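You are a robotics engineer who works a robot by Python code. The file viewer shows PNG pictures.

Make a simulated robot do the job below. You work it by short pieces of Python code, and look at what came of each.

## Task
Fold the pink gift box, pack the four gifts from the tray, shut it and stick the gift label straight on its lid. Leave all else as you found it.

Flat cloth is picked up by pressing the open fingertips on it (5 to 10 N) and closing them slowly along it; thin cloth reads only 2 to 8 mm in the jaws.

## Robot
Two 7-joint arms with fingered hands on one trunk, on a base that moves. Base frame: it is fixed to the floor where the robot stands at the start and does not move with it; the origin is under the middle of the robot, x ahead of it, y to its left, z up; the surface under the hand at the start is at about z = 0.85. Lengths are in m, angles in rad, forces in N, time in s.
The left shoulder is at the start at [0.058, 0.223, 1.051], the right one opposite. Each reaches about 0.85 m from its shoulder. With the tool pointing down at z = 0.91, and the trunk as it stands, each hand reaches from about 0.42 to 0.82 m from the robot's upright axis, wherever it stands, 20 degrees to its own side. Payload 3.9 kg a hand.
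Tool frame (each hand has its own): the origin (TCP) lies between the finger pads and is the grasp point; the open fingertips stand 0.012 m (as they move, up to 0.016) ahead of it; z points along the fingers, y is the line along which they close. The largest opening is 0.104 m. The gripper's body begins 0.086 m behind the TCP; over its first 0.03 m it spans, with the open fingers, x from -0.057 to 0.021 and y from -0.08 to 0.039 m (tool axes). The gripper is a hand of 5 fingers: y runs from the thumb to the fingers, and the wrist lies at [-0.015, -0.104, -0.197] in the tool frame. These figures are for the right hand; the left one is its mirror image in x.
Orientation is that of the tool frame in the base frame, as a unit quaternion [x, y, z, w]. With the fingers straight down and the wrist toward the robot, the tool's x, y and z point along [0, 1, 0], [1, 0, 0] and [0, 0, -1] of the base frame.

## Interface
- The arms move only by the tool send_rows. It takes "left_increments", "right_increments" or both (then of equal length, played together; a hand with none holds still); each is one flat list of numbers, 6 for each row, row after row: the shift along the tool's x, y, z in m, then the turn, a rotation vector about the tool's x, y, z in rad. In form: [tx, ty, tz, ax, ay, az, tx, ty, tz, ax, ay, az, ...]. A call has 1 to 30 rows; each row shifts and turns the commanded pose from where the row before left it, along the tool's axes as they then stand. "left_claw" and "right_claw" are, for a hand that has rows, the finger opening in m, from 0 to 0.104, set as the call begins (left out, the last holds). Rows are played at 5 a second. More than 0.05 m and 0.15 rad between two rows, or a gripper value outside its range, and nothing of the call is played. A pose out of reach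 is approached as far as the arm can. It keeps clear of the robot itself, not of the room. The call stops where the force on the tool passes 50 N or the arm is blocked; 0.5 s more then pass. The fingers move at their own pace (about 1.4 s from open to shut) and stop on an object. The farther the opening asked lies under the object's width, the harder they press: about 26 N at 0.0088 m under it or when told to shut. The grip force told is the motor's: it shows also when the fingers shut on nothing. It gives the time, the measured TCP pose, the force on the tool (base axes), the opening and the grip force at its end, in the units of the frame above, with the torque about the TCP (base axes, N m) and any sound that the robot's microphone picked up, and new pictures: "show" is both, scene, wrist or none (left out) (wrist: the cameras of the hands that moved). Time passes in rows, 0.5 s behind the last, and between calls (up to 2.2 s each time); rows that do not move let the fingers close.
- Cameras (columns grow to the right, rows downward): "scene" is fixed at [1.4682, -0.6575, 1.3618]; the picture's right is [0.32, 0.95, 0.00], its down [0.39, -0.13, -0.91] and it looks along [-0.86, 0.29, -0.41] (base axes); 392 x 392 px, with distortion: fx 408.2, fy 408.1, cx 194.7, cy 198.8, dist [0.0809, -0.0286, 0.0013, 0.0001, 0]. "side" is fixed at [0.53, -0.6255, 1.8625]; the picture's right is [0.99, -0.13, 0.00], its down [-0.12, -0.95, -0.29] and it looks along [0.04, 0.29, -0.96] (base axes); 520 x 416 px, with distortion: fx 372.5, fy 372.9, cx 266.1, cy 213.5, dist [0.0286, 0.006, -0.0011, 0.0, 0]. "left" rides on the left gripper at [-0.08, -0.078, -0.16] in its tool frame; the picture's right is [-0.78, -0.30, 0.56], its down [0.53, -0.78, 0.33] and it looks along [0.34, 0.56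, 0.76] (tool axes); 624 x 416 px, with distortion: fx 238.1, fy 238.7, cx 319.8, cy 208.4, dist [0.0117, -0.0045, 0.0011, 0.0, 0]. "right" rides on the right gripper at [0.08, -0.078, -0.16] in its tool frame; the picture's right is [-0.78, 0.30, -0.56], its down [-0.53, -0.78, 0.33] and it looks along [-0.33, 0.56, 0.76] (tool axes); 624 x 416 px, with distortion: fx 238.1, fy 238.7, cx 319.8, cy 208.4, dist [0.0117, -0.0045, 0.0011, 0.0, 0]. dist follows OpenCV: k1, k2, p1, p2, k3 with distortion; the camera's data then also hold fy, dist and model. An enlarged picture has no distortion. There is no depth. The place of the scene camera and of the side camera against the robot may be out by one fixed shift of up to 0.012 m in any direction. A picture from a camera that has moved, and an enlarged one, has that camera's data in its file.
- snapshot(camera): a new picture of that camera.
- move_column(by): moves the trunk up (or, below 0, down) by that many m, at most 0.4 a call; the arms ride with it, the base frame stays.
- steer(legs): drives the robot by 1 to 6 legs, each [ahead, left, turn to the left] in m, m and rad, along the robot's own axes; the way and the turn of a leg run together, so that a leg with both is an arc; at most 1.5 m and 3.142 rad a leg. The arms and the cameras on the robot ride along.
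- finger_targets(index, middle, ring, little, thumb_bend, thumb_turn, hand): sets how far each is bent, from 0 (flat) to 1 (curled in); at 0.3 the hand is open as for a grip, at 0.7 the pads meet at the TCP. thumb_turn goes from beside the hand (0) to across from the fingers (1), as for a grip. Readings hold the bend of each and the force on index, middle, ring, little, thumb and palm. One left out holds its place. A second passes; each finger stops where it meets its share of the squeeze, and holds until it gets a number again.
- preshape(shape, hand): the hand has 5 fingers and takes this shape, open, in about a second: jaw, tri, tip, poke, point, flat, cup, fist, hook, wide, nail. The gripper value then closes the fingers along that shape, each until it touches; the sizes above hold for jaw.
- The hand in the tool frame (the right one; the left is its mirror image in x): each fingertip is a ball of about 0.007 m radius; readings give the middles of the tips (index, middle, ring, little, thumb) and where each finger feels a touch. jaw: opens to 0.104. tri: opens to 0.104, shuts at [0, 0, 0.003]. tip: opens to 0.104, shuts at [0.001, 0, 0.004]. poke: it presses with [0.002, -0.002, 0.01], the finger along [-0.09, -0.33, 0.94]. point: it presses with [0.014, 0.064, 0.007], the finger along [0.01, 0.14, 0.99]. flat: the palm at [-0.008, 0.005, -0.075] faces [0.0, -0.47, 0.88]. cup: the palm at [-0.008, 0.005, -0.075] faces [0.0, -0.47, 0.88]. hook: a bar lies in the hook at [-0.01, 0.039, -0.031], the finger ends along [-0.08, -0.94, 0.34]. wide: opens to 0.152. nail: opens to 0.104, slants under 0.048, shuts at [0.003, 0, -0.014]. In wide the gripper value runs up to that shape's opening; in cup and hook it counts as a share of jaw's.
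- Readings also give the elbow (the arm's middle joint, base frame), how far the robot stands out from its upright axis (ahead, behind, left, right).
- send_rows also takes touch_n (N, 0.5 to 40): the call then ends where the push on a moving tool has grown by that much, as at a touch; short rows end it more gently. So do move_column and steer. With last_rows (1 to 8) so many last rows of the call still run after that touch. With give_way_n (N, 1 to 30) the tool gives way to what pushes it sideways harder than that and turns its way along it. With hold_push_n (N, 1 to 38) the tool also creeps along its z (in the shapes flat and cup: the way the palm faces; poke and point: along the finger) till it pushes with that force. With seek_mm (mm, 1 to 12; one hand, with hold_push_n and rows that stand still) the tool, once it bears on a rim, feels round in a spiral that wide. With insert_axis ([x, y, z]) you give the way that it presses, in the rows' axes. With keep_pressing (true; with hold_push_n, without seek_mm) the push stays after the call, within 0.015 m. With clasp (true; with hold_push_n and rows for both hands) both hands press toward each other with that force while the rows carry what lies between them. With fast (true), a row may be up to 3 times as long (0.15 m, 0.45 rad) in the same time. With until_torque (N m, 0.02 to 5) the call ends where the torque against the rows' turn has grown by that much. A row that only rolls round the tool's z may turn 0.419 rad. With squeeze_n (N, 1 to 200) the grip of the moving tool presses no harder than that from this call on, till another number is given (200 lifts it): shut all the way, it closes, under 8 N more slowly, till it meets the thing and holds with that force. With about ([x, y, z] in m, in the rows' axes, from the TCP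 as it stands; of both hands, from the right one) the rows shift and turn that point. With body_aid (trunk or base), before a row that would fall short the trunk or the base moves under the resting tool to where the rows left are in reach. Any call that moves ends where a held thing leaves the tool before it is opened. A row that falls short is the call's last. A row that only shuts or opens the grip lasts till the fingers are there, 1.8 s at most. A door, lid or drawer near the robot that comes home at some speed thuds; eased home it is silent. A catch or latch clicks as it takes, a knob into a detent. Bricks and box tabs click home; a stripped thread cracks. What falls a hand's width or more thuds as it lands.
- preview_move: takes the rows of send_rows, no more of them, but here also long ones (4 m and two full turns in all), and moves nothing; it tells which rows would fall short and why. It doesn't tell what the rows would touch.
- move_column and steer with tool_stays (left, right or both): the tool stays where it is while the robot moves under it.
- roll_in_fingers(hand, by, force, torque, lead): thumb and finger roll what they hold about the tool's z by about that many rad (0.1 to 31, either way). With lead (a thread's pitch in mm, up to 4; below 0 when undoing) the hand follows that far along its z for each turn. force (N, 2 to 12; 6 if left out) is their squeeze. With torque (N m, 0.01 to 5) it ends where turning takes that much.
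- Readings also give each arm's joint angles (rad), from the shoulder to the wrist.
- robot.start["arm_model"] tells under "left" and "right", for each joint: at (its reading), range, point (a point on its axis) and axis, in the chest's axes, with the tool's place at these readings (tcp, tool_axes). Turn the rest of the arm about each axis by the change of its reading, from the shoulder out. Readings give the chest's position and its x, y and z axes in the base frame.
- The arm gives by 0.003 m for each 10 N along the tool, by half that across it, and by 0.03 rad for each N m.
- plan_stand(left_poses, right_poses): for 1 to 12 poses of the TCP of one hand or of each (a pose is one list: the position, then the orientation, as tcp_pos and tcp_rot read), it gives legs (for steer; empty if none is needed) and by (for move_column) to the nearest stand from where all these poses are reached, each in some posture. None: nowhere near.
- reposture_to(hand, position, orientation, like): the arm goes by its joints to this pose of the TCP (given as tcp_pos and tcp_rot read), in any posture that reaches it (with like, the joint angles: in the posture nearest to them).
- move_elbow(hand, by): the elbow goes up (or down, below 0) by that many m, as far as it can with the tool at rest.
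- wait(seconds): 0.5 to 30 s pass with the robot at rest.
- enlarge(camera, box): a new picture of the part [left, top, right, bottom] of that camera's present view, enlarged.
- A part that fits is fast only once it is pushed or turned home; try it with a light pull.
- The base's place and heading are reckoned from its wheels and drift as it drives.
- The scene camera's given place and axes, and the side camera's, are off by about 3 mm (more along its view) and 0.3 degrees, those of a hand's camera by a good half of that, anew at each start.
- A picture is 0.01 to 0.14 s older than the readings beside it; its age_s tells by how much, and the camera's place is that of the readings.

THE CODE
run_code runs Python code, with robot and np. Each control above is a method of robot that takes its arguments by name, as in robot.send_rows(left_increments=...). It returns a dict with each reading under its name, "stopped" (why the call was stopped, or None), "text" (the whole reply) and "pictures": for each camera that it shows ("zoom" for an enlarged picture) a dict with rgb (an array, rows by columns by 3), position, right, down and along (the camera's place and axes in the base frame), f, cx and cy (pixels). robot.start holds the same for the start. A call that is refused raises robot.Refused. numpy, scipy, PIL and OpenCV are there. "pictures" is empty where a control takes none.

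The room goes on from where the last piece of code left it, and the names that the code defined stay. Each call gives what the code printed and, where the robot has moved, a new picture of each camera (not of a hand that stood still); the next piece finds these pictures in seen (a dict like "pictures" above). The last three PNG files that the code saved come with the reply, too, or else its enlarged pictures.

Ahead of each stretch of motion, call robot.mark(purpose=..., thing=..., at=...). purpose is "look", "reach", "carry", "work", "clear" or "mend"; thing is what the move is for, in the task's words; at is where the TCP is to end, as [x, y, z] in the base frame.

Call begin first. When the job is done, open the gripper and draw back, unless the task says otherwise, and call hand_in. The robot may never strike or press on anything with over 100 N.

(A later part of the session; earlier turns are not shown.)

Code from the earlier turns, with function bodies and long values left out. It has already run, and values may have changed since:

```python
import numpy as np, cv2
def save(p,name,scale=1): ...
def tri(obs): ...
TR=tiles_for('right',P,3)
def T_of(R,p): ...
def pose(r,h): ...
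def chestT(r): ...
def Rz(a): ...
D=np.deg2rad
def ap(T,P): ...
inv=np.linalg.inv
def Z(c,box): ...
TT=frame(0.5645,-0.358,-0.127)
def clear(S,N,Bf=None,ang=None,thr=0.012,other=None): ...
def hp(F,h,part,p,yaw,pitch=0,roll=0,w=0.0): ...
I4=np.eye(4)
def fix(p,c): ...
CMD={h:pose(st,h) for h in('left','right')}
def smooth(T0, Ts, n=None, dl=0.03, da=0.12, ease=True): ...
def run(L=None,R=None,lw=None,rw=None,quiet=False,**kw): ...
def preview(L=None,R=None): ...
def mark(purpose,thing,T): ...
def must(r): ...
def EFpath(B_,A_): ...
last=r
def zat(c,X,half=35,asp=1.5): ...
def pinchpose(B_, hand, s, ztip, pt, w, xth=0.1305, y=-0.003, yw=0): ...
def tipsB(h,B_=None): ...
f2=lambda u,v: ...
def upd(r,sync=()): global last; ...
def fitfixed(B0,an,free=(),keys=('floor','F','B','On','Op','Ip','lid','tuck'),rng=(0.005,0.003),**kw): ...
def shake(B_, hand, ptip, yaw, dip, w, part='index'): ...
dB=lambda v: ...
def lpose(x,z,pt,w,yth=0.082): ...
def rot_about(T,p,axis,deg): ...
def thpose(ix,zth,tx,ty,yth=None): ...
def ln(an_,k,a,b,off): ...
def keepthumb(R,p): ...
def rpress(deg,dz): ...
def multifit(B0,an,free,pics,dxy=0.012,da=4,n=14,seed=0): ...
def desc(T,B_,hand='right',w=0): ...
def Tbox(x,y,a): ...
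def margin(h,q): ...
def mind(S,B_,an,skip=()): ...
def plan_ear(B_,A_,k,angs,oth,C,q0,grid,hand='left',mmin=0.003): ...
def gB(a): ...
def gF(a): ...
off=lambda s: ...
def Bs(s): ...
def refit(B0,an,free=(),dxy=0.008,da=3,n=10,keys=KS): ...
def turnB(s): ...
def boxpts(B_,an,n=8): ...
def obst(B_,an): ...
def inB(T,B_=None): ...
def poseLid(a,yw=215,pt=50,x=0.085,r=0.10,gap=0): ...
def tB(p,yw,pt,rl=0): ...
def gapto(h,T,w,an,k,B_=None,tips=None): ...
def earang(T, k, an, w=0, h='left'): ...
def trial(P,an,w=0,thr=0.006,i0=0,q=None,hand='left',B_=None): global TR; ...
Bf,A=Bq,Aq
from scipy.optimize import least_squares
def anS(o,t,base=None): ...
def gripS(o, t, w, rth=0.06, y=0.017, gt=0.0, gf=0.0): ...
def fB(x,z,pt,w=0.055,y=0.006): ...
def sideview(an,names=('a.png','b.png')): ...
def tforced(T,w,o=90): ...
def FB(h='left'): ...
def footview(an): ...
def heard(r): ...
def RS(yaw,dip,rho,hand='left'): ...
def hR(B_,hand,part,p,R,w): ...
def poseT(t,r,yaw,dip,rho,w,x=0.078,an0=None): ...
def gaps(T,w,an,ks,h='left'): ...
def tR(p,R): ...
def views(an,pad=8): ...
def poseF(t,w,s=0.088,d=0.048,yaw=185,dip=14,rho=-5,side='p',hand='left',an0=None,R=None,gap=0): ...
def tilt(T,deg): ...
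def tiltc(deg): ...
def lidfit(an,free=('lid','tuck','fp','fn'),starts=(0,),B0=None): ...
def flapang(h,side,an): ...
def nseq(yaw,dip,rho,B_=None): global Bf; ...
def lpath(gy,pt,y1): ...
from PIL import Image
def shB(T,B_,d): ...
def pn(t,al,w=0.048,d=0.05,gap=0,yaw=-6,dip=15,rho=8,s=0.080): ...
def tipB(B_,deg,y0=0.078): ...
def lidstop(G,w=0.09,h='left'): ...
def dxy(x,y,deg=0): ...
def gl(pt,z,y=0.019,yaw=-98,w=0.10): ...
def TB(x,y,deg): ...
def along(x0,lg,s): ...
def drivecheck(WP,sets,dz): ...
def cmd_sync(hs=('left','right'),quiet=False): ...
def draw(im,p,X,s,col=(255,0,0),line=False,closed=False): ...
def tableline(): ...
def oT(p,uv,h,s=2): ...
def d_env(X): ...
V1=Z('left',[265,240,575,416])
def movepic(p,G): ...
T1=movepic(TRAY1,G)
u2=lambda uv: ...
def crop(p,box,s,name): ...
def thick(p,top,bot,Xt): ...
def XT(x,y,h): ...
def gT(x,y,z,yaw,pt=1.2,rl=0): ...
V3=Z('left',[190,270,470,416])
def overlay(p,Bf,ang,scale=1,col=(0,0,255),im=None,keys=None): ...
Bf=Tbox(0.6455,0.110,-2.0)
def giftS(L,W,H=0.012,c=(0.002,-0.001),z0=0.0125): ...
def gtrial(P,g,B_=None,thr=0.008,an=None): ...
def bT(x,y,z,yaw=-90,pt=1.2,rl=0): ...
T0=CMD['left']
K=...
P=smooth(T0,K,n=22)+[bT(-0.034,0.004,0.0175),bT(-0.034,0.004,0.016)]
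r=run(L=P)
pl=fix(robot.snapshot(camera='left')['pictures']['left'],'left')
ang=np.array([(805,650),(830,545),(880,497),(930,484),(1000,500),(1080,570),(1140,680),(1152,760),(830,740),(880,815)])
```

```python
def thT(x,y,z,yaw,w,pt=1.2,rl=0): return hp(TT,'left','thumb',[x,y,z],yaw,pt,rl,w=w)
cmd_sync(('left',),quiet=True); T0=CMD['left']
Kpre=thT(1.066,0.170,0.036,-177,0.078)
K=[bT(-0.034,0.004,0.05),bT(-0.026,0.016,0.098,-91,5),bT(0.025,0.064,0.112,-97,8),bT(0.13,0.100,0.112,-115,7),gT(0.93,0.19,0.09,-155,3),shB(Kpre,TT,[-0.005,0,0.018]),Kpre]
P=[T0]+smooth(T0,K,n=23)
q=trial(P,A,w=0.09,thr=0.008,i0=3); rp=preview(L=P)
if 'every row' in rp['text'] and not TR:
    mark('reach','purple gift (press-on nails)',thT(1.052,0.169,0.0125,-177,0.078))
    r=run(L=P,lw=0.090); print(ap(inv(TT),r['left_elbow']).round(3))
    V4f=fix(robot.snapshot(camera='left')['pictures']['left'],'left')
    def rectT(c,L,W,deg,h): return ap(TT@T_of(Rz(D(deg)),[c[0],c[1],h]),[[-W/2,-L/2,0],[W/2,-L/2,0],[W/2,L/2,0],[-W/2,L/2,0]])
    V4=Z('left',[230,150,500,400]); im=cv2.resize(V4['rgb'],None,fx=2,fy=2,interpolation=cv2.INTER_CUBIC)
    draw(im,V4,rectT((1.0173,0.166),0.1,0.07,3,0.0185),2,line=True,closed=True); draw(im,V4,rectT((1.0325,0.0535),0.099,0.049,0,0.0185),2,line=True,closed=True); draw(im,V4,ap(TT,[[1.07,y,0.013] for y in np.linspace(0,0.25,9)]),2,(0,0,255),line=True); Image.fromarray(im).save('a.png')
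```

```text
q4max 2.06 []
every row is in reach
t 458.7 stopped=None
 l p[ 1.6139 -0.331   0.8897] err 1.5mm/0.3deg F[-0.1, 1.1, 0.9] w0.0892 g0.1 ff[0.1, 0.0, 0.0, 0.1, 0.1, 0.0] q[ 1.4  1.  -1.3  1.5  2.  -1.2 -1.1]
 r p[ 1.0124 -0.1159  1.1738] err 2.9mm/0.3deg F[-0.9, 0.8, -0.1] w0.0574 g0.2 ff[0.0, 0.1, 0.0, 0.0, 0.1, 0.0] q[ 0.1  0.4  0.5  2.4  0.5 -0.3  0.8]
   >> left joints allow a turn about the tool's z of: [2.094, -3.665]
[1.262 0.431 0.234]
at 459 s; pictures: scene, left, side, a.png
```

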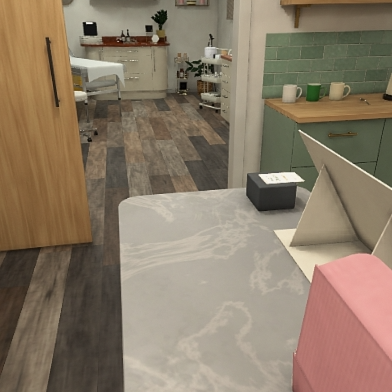

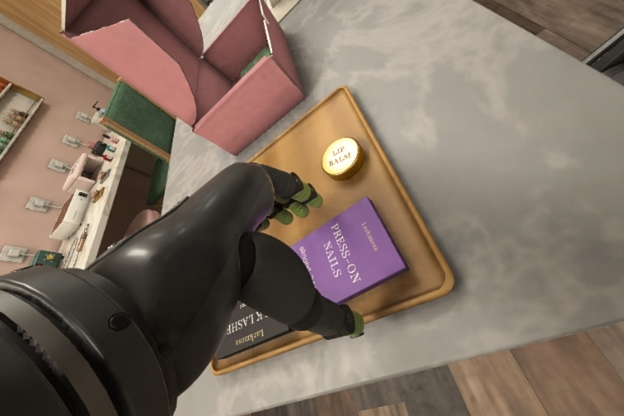

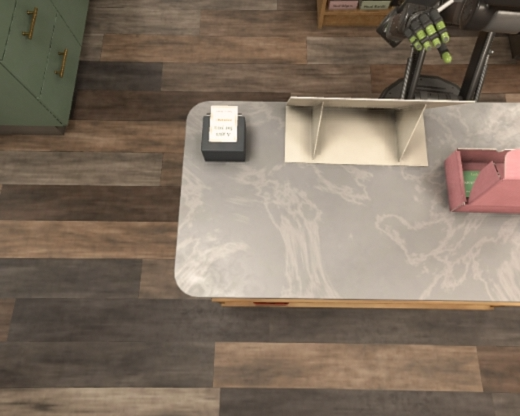

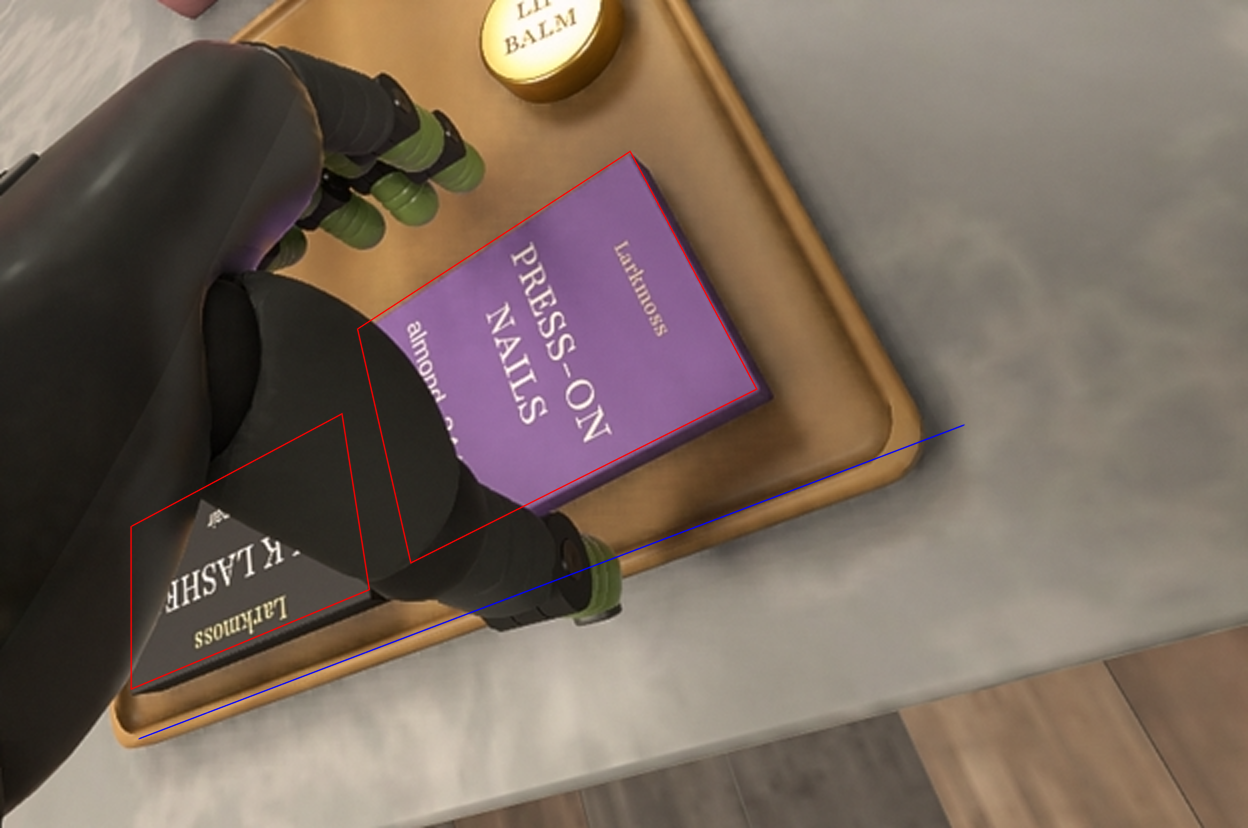

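```python
print('rim inner',oT(V4,[(860,455),(650,545),(400,632),(140,728)],0.011).tolist())
w_=0.080; yp=-177
Pd=[thT(x,0.169,z_,yp,w_) for x,z_ in((1.0645,0.029),(1.062,0.023),(1.059,0.0185),(1.0555,0.0145),(1.054,0.0130))]
r=must(run(L=Pd,lw=w_)); print(ap(inv(TT),ap(pose(r,'left'),r['left_fingertips'])).round(4),r.get('left_touch'))
if np.linalg.norm(r['left_contact_force'])<4:
    Tg=shB(CMD['left'],TT,[0.003,0,0])
    r=must(run(L=[Tg,Tg],lw=0.050,squeeze_n=14)); print(ap(inv(TT),ap(pose(r,'left'),r['left_fingertips'])).round(4),r.get('left_touch'))
V5=Z('left',[230,150,500,400]); save(V5,'a.png',2)
```

```text
rim inner [[1.068, 0.23], [1.07, 0.179], [1.068, 0.105], [1.067, -0.002]]
t 460.1 stopped=None
 l p[ 1.5981 -0.3315  0.8674] err 1.8mm/0.3deg F[-1.9, 0.3, 3.5] w0.0784 g0.1 ff[0.0, 0.0, 0.0, 0.0, 3.0, 0.0] q[ 1.3  1.  -1.3  1.5  2.  -1.2 -1.1]
 r p[ 1.0117 -0.1164  1.1719] err 1.7mm/0.3deg F[0.9, -0.4, -0.2] w0.0574 g0.0 ff[0.0, 0.0, 0.0, 0.0, 0.0, 0.0] q[ 0.1  0.4  0.5  2.4  0.5 -0.3  0.8]
   >> left joints allow a turn about the tool's z of: [2.094, -3.665]
[[0.9575 0.1685 0.0148]
 [0.9585 0.153  0.0137]
 [0.9593 0.1359 0.018 ]
 [0.9592 0.1192 0.0332]
 [1.0522 0.1687 0.0128]] [None, None, None, None, [-0.0038, -0.053, 0.0112]]
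t 461.1 stopped=None
 l p[ 1.6037 -0.3311  0.8674] err 1.5mm/0.3deg F[2.0, -0.6, 4.5] w0.0643 g14.0 ff[6.2, 1.7, 1.7, 0.0, 14.0, 0.0] q[ 1.3  1.  -1.3  1.5  2.  -1.2 -1.1]
 r p[ 1.0128 -0.1159  1.1741] err 3.3mm/0.2deg F[0.1, 0.1, 0.0] w0.0574 g0.1 ff[0.0, 0.0, 0.1, 0.1, 0.0, 0.0] q[ 0.1  0.4  0.5  2.4  0.5 -0.3  0.8]
   >> left joints allow a turn about the tool's z of: [2.094, -3.665]
[[0.9729 0.1716 0.0142]
 [0.9725 0.1536 0.0147]
 [0.9743 0.1381 0.0185]
 [0.9746 0.1219 0.0297]
 [1.0526 0.1693 0.0136]] [[-0.0058, 0.0329, 0.0045], [0.0113, 0.0327, 0.0036], [0.027, 0.033, -0.0005], None, [-0.0017, -0.0384, 0.006]]
at 461 s; pictures: scene, left, side, a.png
```

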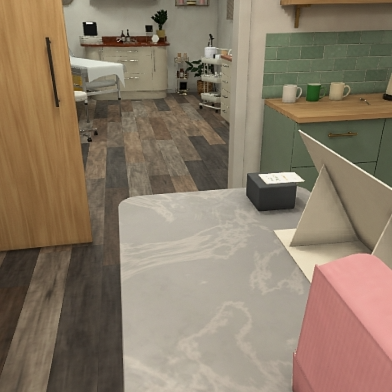

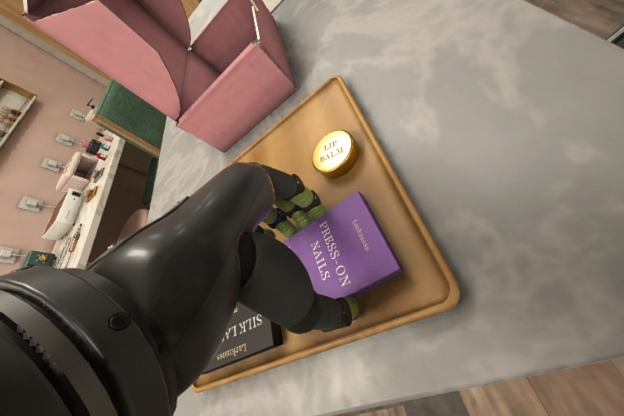

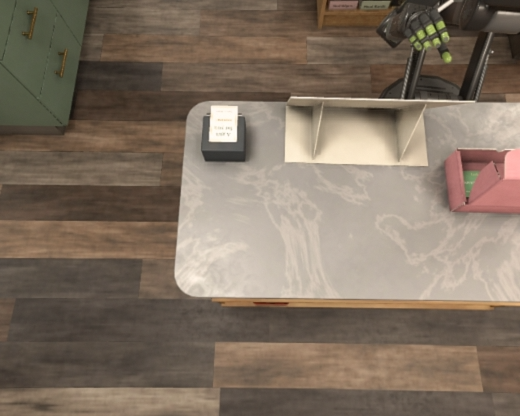

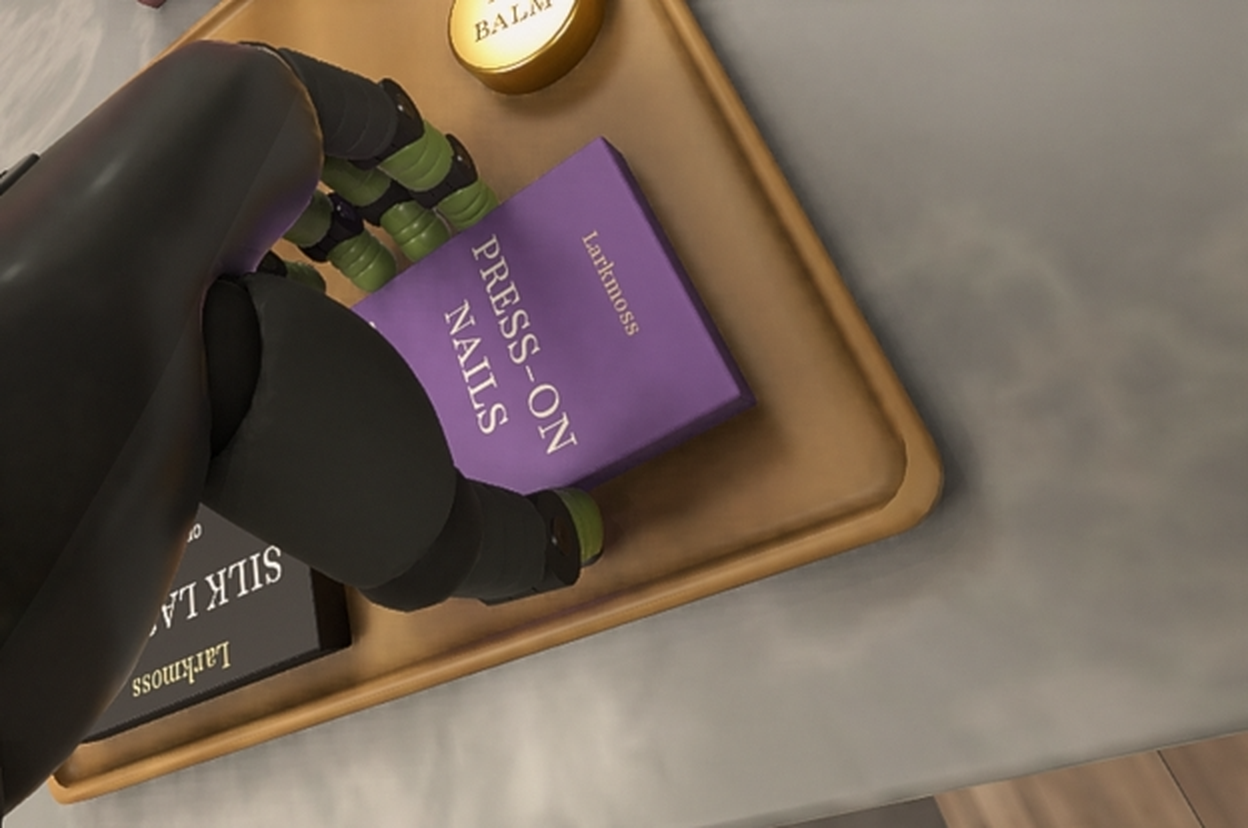

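```python
cmd_sync(('left',),quiet=True); T0=CMD['left']
K=[shB(T0,TT,[-0.003,0,0.028]),gT(0.93,0.19,0.09,-155,3),bT(0.13,0.100,0.114,-115,7),bT(0.025,0.062,0.113,-97,8),bT(-0.027,0.014,0.100,-91,5),bT(-0.034,0.002,0.062),bT(-0.034,0.002,0.036)]
P=smooth(T0,K,n=25)+[bT(-0.034,0.002,0.031),bT(-0.034,0.002,0.0298)]
q=trial(P,A,w=0.066,thr=0.008,i0=2); gtrial(P[2:],giftS(0.10,0.07,0.015,(0.003,-0.003),0.0134)); rp=preview(L=P)
if 'every row' in rp['text'] and not TR:
    mark('carry','purple gift (press-on nails)',P[-1])
    r=run(L=P); print(r.get('left_touch'),ap(inv(TT),r['left_elbow']).round(3))
    pl=fix(robot.snapshot(camera='left')['pictures']['left'],'left'); Image.fromarray(overlay(pl,Bf,A,2)).save('a.png')
```

```text
q4max 2.06 []
[]
every row is in reach
t 467.6 stopped=None
 l p[ 1.1993 -0.3372  0.8789] err 0.9mm/0.3deg F[-0.2, 0.6, -0.6] w0.0627 g14.2 ff[8.5, 3.0, 2.0, 0.0, 13.4, 0.0] q[ 1.5 -0.1 -1.5  1.   0.8 -1.4  1.3]
 r p[ 1.0094 -0.1172  1.172 ] err 1.0mm/0.2deg F[0.0, -0.1, 0.2] w0.0574 g0.0 ff[0.0, 0.0, 0.0, 0.0, 0.0, 0.0] q[ 0.1  0.4  0.5  2.4  0.5 -0.3  0.8]
   >> left joints allow a turn about the tool's z of: [1.571, -0.524]
[[-0.0054, 0.0342, 0.0042], [0.011, 0.033, 0.0035], [0.0269, 0.0334, 0.0005], None, [-0.0004, -0.0359, 0.0034]] [0.911 0.329 0.234]
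at 468 s; pictures: scene, left, side, a.png
```

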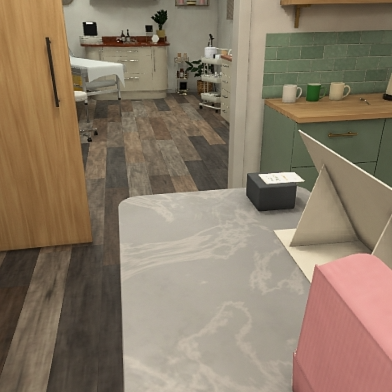

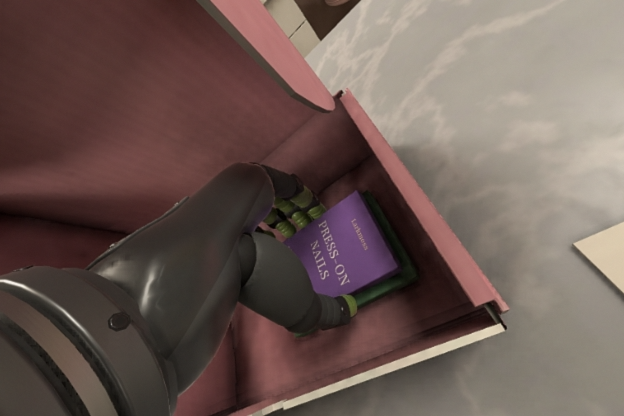

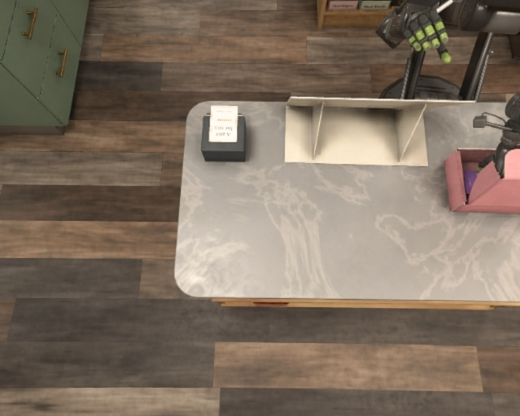

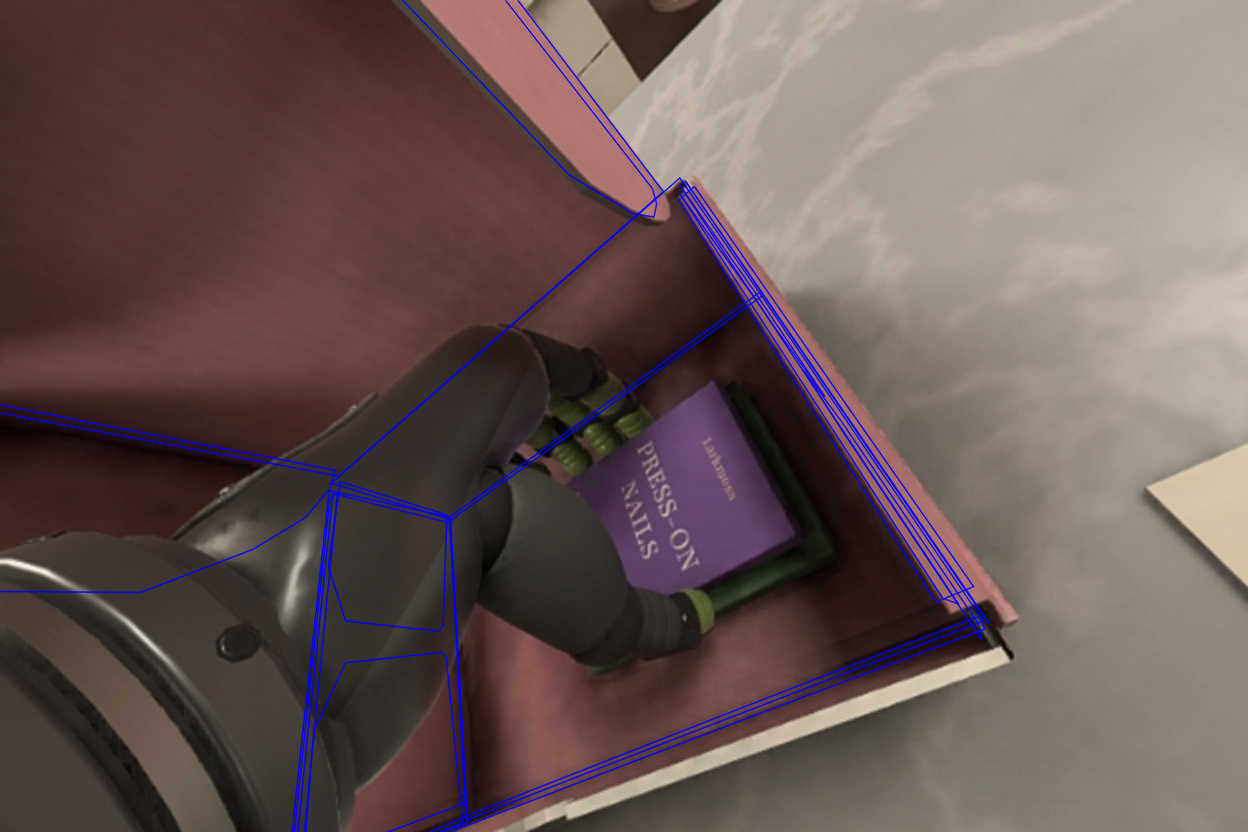

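```python
cmd_sync(('left',),quiet=True); T0=CMD['left']
w_=0.060; yp=-180
Kpre=thT(1.068,0.056,0.036,yp,w_)
Pd=[thT(x,0.056,z_,yp,w_) for x,z_ in((1.067,0.029),(1.065,0.0232),(1.0615,0.0188),(1.058,0.0155),(1.0555,0.0138))]
K=[bT(-0.034,0.002,0.058),bT(-0.026,0.016,0.100,-91,5),bT(0.025,0.062,0.112,-97,8),bT(0.13,0.096,0.112,-115,7),gT(0.94,0.14,0.09,-155,3),shB(Kpre,TT,[-0.008,0.008,0.018]),Kpre]
P=[T0]+smooth(T0,K,n=24)
q=trial(P+Pd,A,w=0.08,thr=0.005,i0=3); print(q.round(2)); rp=preview(L=P+Pd)
if 'every row' in rp['text'] and not [t for t in TR if t[0]<len(P)]:
    mark('reach','black gift (silk lashes)',Pd[-1])
    r=run(L=P,lw=0.079); print(ap(inv(TT),r['left_elbow']).round(3))
    V6f=fix(robot.snapshot(camera='left')['pictures']['left'],'left')
    V6=Z('left',[230,150,500,400]); im=cv2.resize(V6['rgb'],None,fx=2,fy=2,interpolation=cv2.INTER_CUBIC)
    draw(im,V6,rectT((1.0325,0.0535),0.099,0.049,0,0.0185),2,line=True,closed=True); draw(im,V6,ap(TT,[[1.068,y,0.011] for y in np.linspace(0,0.25,9)]),2,(0,0,255),line=True); Image.fromarray(im).save('a.png')
```

```text
q4max 2.04 []
[ 1.4   0.58 -1.11  0.6   1.85 -1.51 -1.48]
every row is in reach
t 474.6 stopped=None
 l p[ 1.6102 -0.4449  0.889 ] err 1.2mm/0.1deg F[0.9, -0.4, 0.7] w0.0784 g0.1 ff[0.0, 0.0, 0.1, 0.0, 0.1, 0.1] q[ 1.5  0.6 -1.3  0.6  2.  -1.5 -1.5]
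 r p[ 1.0114 -0.1158  1.1724] err 1.9mm/0.2deg F[1.3, 0.6, -0.3] w0.0574 g0.1 ff[0.1, 0.1, 0.0, 0.0, 0.0, 0.1] q[ 0.1  0.4  0.5  2.4  0.5 -0.3  0.8]
   >> left joints allow a turn about the tool's z of: [0.175, -3.665]
[1.158 0.346 0.238]
at 475 s; pictures: scene, left, side, a.png
```

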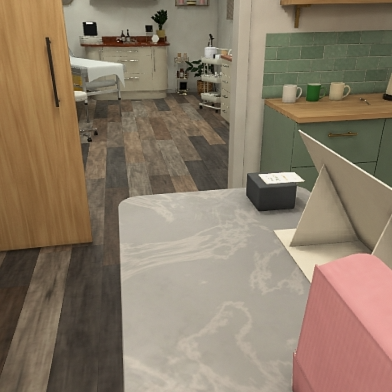

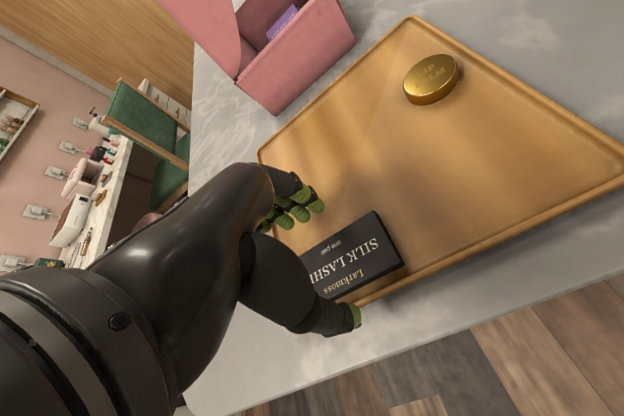

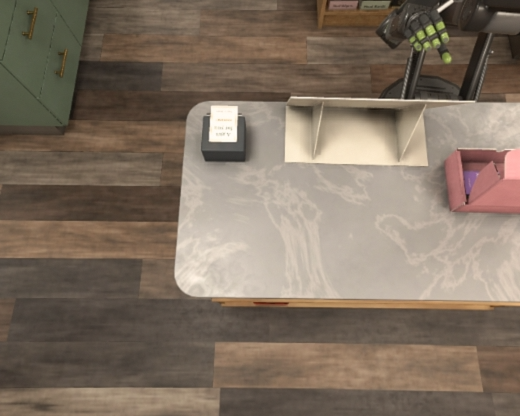

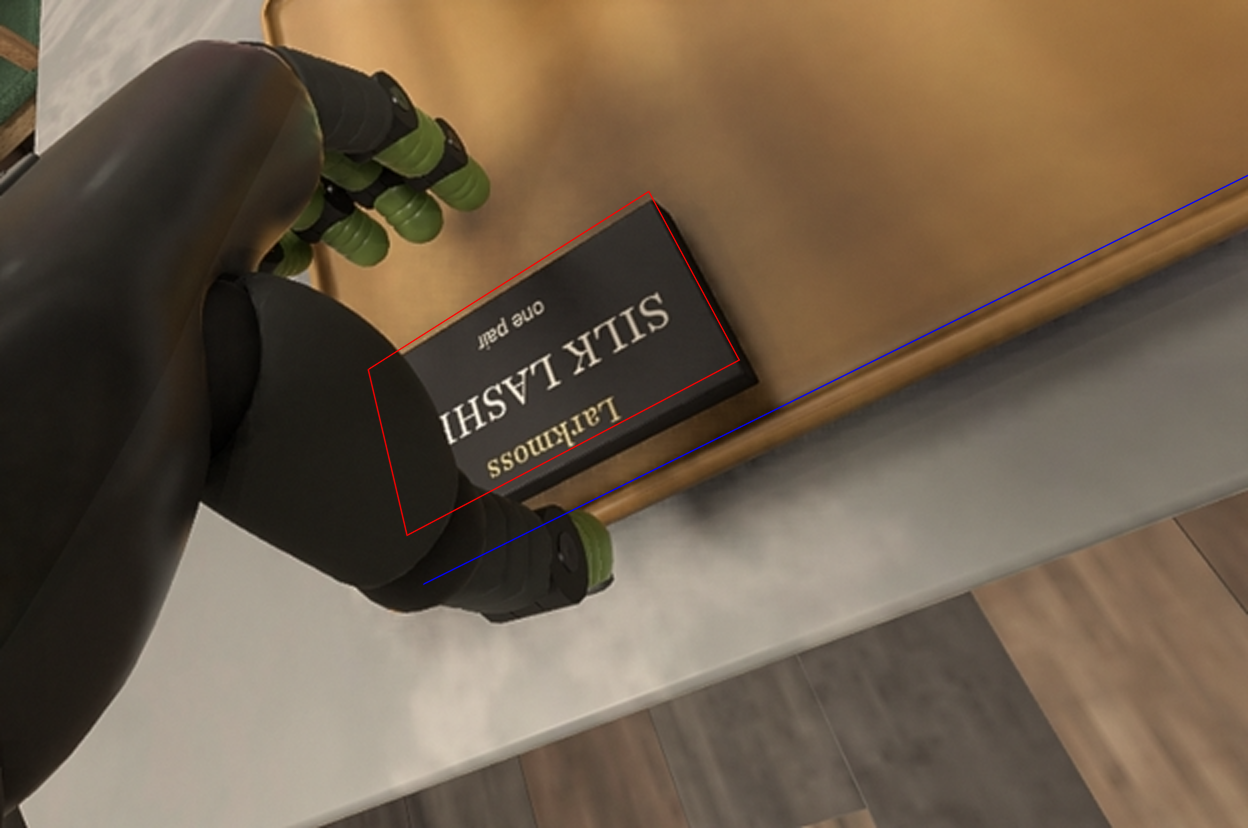

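```python
w_=0.060
Pd=[thT(x,0.056,z_,yp,w_) for x,z_ in((1.070,0.029),(1.068,0.0228),(1.064,0.0190),(1.060,0.0158),(1.0575,0.0138))]
r=must(run(L=Pd,lw=w_)); print(ap(inv(TT),ap(pose(r,'left'),r['left_fingertips'])).round(4),r.get('left_touch'))
zt=ap(inv(TT),ap(pose(r,'left'),r['left_fingertips']))[4,2]
if np.linalg.norm(r['left_contact_force'])<4.5 and zt<0.0155:
    Tg=shB(CMD['left'],TT,[0.002,0,0])
    r=must(run(L=[Tg,Tg],lw=0.030,squeeze_n=14)); print(ap(inv(TT),ap(pose(r,'left'),r['left_fingertips'])).round(4),r.get('left_touch'))
V7=Z('left',[230,150,500,400]); save(V7,'a.png',2)
```

```text
t 476.1 stopped=None
 l p[ 1.5983 -0.4444  0.8711] err 4.7mm/0.3deg F[0.1, -0.1, 7.8] w0.0585 g0.0 ff[0.0, 0.1, 0.0, 0.0, 7.6, 0.0] q[ 1.5  0.6 -1.3  0.6  2.  -1.5 -1.5]
 r p[ 1.0101 -0.1158  1.173 ] err 1.7mm/0.3deg F[-0.1, 0.3, -0.2] w0.0574 g0.0 ff[0.1, 0.1, 0.0, 0.0, 0.0, 0.0] q[ 0.1  0.4  0.5  2.4  0.5 -0.3  0.8]
   >> left joints allow a turn about the tool's z of: [0.175, -3.665]
[[0.9822 0.0595 0.0168]
 [0.9816 0.0435 0.0187]
 [0.9807 0.026  0.0211]
 [0.9802 0.0122 0.0342]
 [1.0557 0.0542 0.0177]] [None, None, None, None, [-0.0003, -0.0371, 0.0093]]
at 476 s; pictures: scene, left, side, a.png
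```

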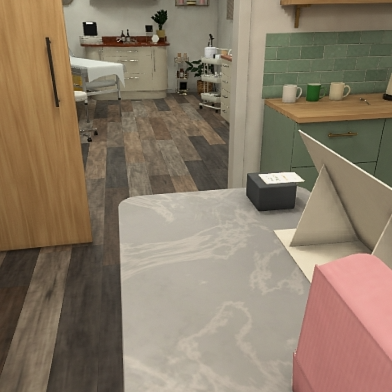

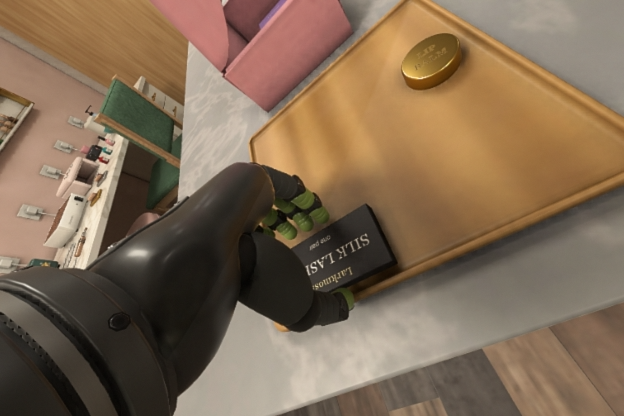

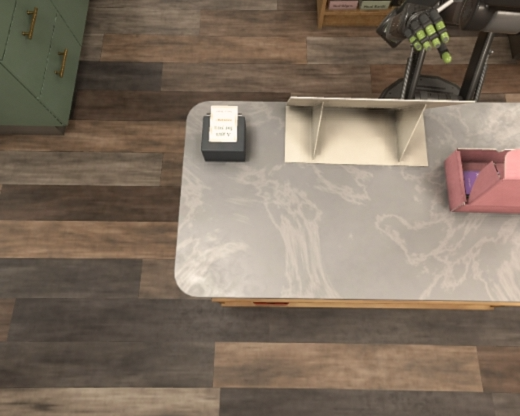

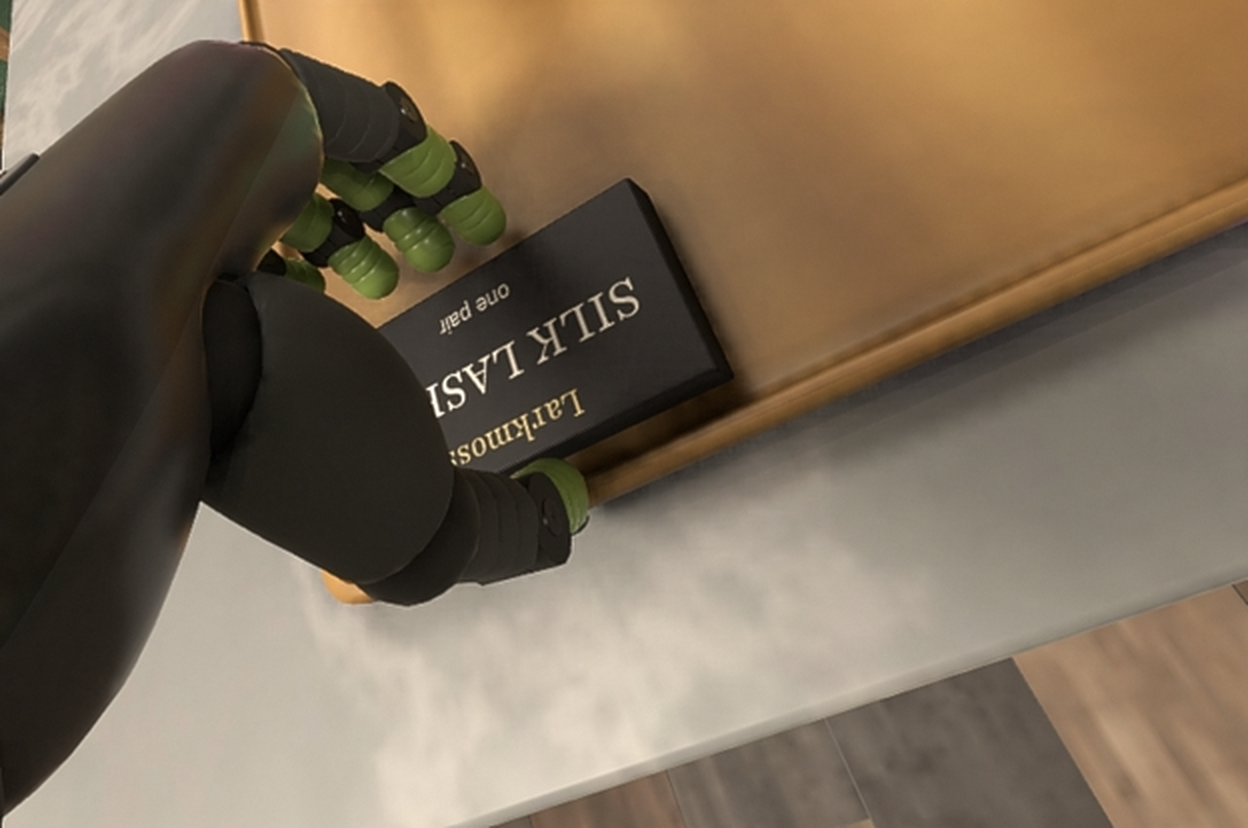

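```python
print('rim inner now',oT(V7,[(760,398),(1000,290),(1240,185)],0.011).tolist(),'outer',oT(V7,[(700,462),(1000,333),(1240,228)],0.008).tolist())
print('rim inner before',oT(V6,[(770,415),(1000,302),(1240,190)],0.011).tolist())
print('black now',oT(V7,[(627,178),(720,372),(385,324)],0.0185).tolist(),'before',oT(V6,[(652,200),(745,372),(405,353)],0.0185).tolist())
pl=fix(robot.snapshot(camera='left')['pictures']['left'],'left')
print('tray corner now',oT(pl,[(251,141)],0.011,s=1),'before',oT(V6f,[(259,151)],0.011,s=1),'tin',oT(pl,[(432,57)],0.018,s=1),oT(V6f,[(430,75)],0.018,s=1))
print('table edge',oT(V7,[(700,760),(1200,590)],0).tolist(),oT(V6,[(700,685),(1200,508)],0).tolist())
save(Z('left',[320,270,400,330]),'a.png',2)
```

```text
rim inner now [[1.057, 0.106], [1.059, 0.153], [1.061, 0.191]] outer [[1.063, 0.088], [1.065, 0.149], [1.067, 0.188]]
rim inner before [[1.069, 0.102], [1.069, 0.153], [1.07, 0.196]]
black now [[1.001, 0.104], [1.051, 0.102], [0.998, 0.027]] before [[1.011, 0.103], [1.06, 0.103], [1.01, 0.018]]
tray corner now [[ 0.803 -0.003]] before [[ 0.817 -0.007]] tin [[0.915 0.211]] [[0.922 0.207]]
table edge [[1.11, 0.06], [1.11, 0.15]] [[1.11, 0.058], [1.112, 0.159]]
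at 476 s; pictures: a.png
```

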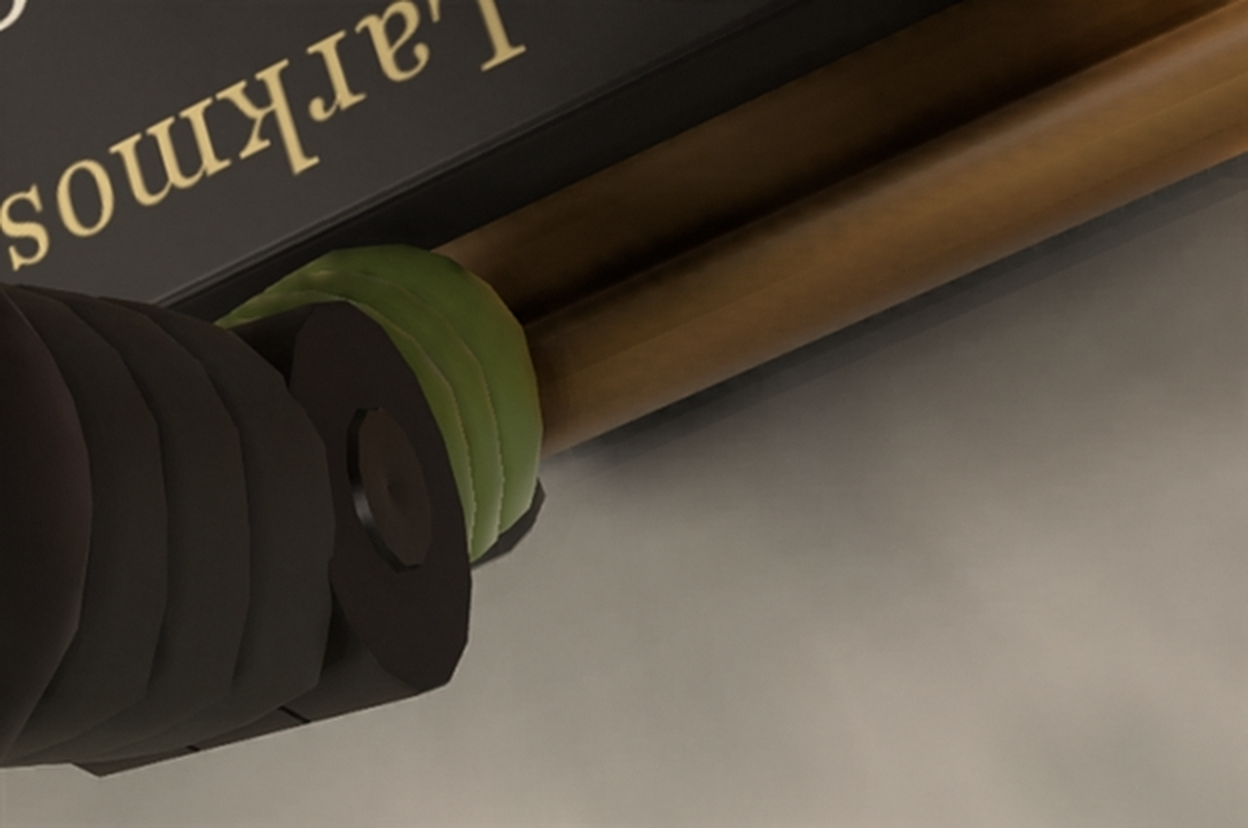

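```python
Pd=[thT(x,0.056,z_,yp,w_) for x,z_ in((1.064,0.0138),(1.0700,0.0140),(1.0700,0.0205),(1.064,0.0203),(1.0570,0.0200),(1.0565,0.0165),(1.0565,0.0138))]
mark('mend','tray and black gift',Pd[-1])
r=run(L=Pd); print(ap(inv(TT),ap(pose(r,'left'),r['left_fingertips'])).round(4),r.get('left_touch'))
V7=Z('left',[230,150,500,400]); im=cv2.resize(V7['rgb'],None,fx=2,fy=2,interpolation=cv2.INTER_CUBIC)
draw(im,V7,rectT((1.035,0.0535),0.099,0.049,0,0.0185),2,line=True,closed=True); draw(im,V7,ap(TT,[[1.0695,y,0.011] for y in np.linspace(0,0.25,9)]),2,(0,0,255),line=True); Image.fromarray(im).save('a.png')
```

```text
t 478.1 stopped=None
 l p[ 1.5999 -0.4434  0.8716] err 4.7mm/0.5deg F[1.5, -0.8, 6.6] w0.0603 g0.1 ff[0.0, 0.0, 0.0, 0.0, 7.1, 0.1] q[ 1.5  0.6 -1.3  0.6  2.  -1.5 -1.5]
 r p[ 1.0112 -0.1162  1.1726] err 1.5mm/0.3deg F[0.3, -0.1, 0.0] w0.0574 g0.0 ff[0.0, 0.0, 0.0, 0.0, 0.0, 0.0] q[ 0.1  0.4  0.5  2.4  0.5 -0.3  0.8]
   >> left joints allow a turn about the tool's z of: [0.175, -3.665]
[[0.9832 0.0609 0.018 ]
 [0.9831 0.0446 0.0192]
 [0.9822 0.0271 0.0215]
 [0.9817 0.0134 0.0347]
 [1.0609 0.055  0.0188]] [None, None, None, None, [-0.0002, -0.0387, 0.0084]]
at 478 s; pictures: scene, side, a.png
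```

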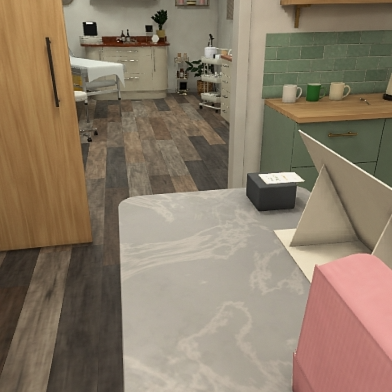

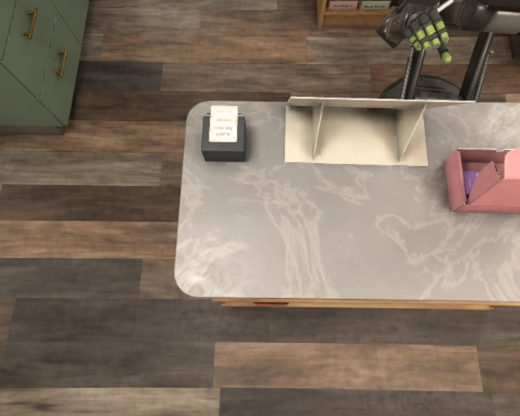

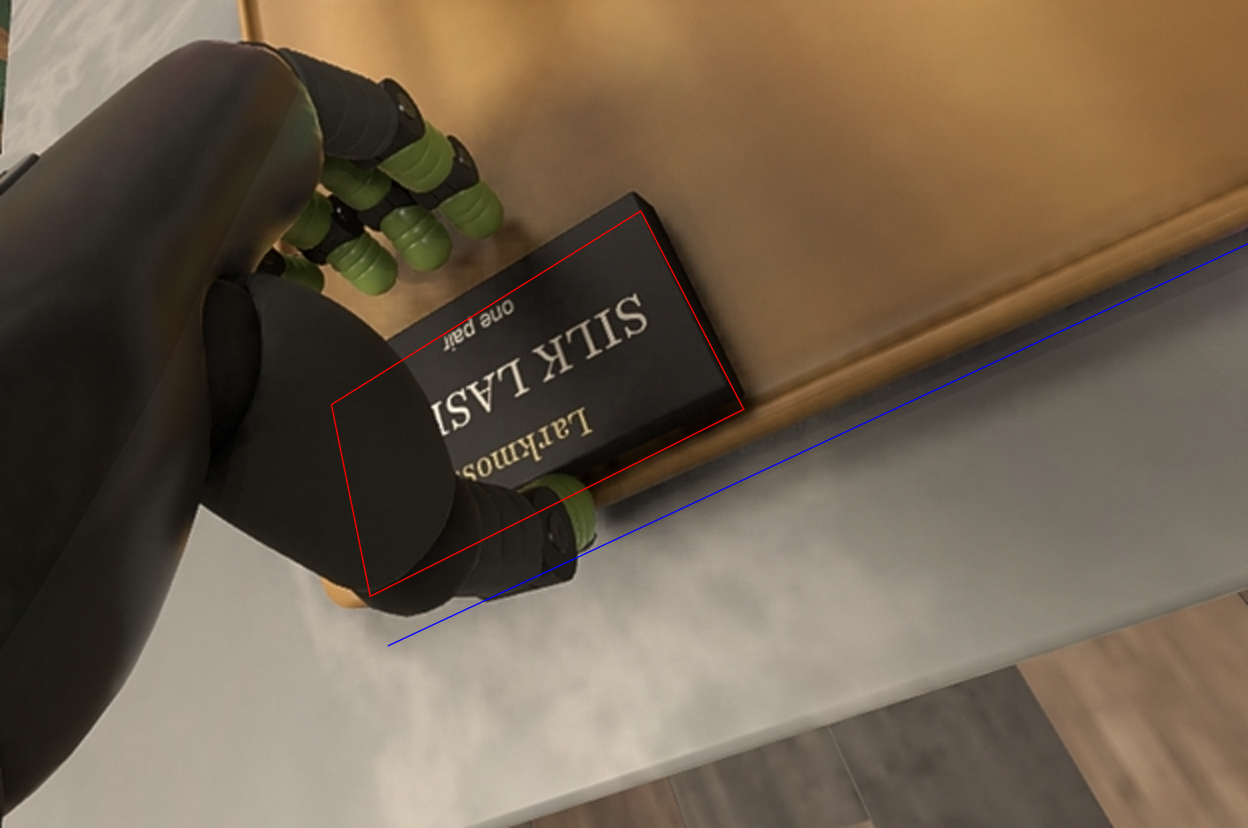

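```python
Pd=[thT(x,0.056,z_,yp,w_) for x,z_ in((1.063,0.0142),(1.0690,0.0146),(1.0700,0.0160),(1.0700,0.0238))]
r=run(L=Pd); print(ap(inv(TT),ap(pose(r,'left'),r['left_fingertips'])).round(4),r.get('left_touch'))
V7=Z('left',[230,150,500,400]); im=cv2.resize(V7['rgb'],None,fx=2,fy=2,interpolation=cv2.INTER_CUBIC)
draw(im,V7,rectT((1.035,0.0535),0.099,0.049,0,0.0185),2,line=True,closed=True); draw(im,V7,ap(TT,[[1.0695,y,0.011] for y in np.linspace(0,0.25,9)]),2,(0,0,255),line=True); Image.fromarray(im).save('a.png')
```

```text
t 479.4 stopped=None
 l p[ 1.6131 -0.4454  0.877 ] err 1.7mm/0.0deg F[-0.7, 0.1, -0.3] w0.0600 g0.1 ff[0.0, 0.0, 0.0, 0.1, 0.0, 0.0] q[ 1.5  0.6 -1.3  0.6  2.  -1.5 -1.5]
 r p[ 1.0104 -0.1175  1.1722] err 0.2mm/0.2deg F[-0.4, 0.0, -0.1] w0.0574 g0.1 ff[0.1, 0.0, 0.0, 0.0, 0.1, 0.1] q[ 0.1  0.4  0.5  2.4  0.5 -0.3  0.8]
   >> left joints allow a turn about the tool's z of: [0.175, -3.665]
[[0.9966 0.0606 0.0237]
 [0.9964 0.0443 0.0248]
 [0.9954 0.0268 0.0271]
 [0.995  0.013  0.0402]
 [1.0709 0.055  0.0238]] None
at 479 s; pictures: scene, left, side, a.png
```

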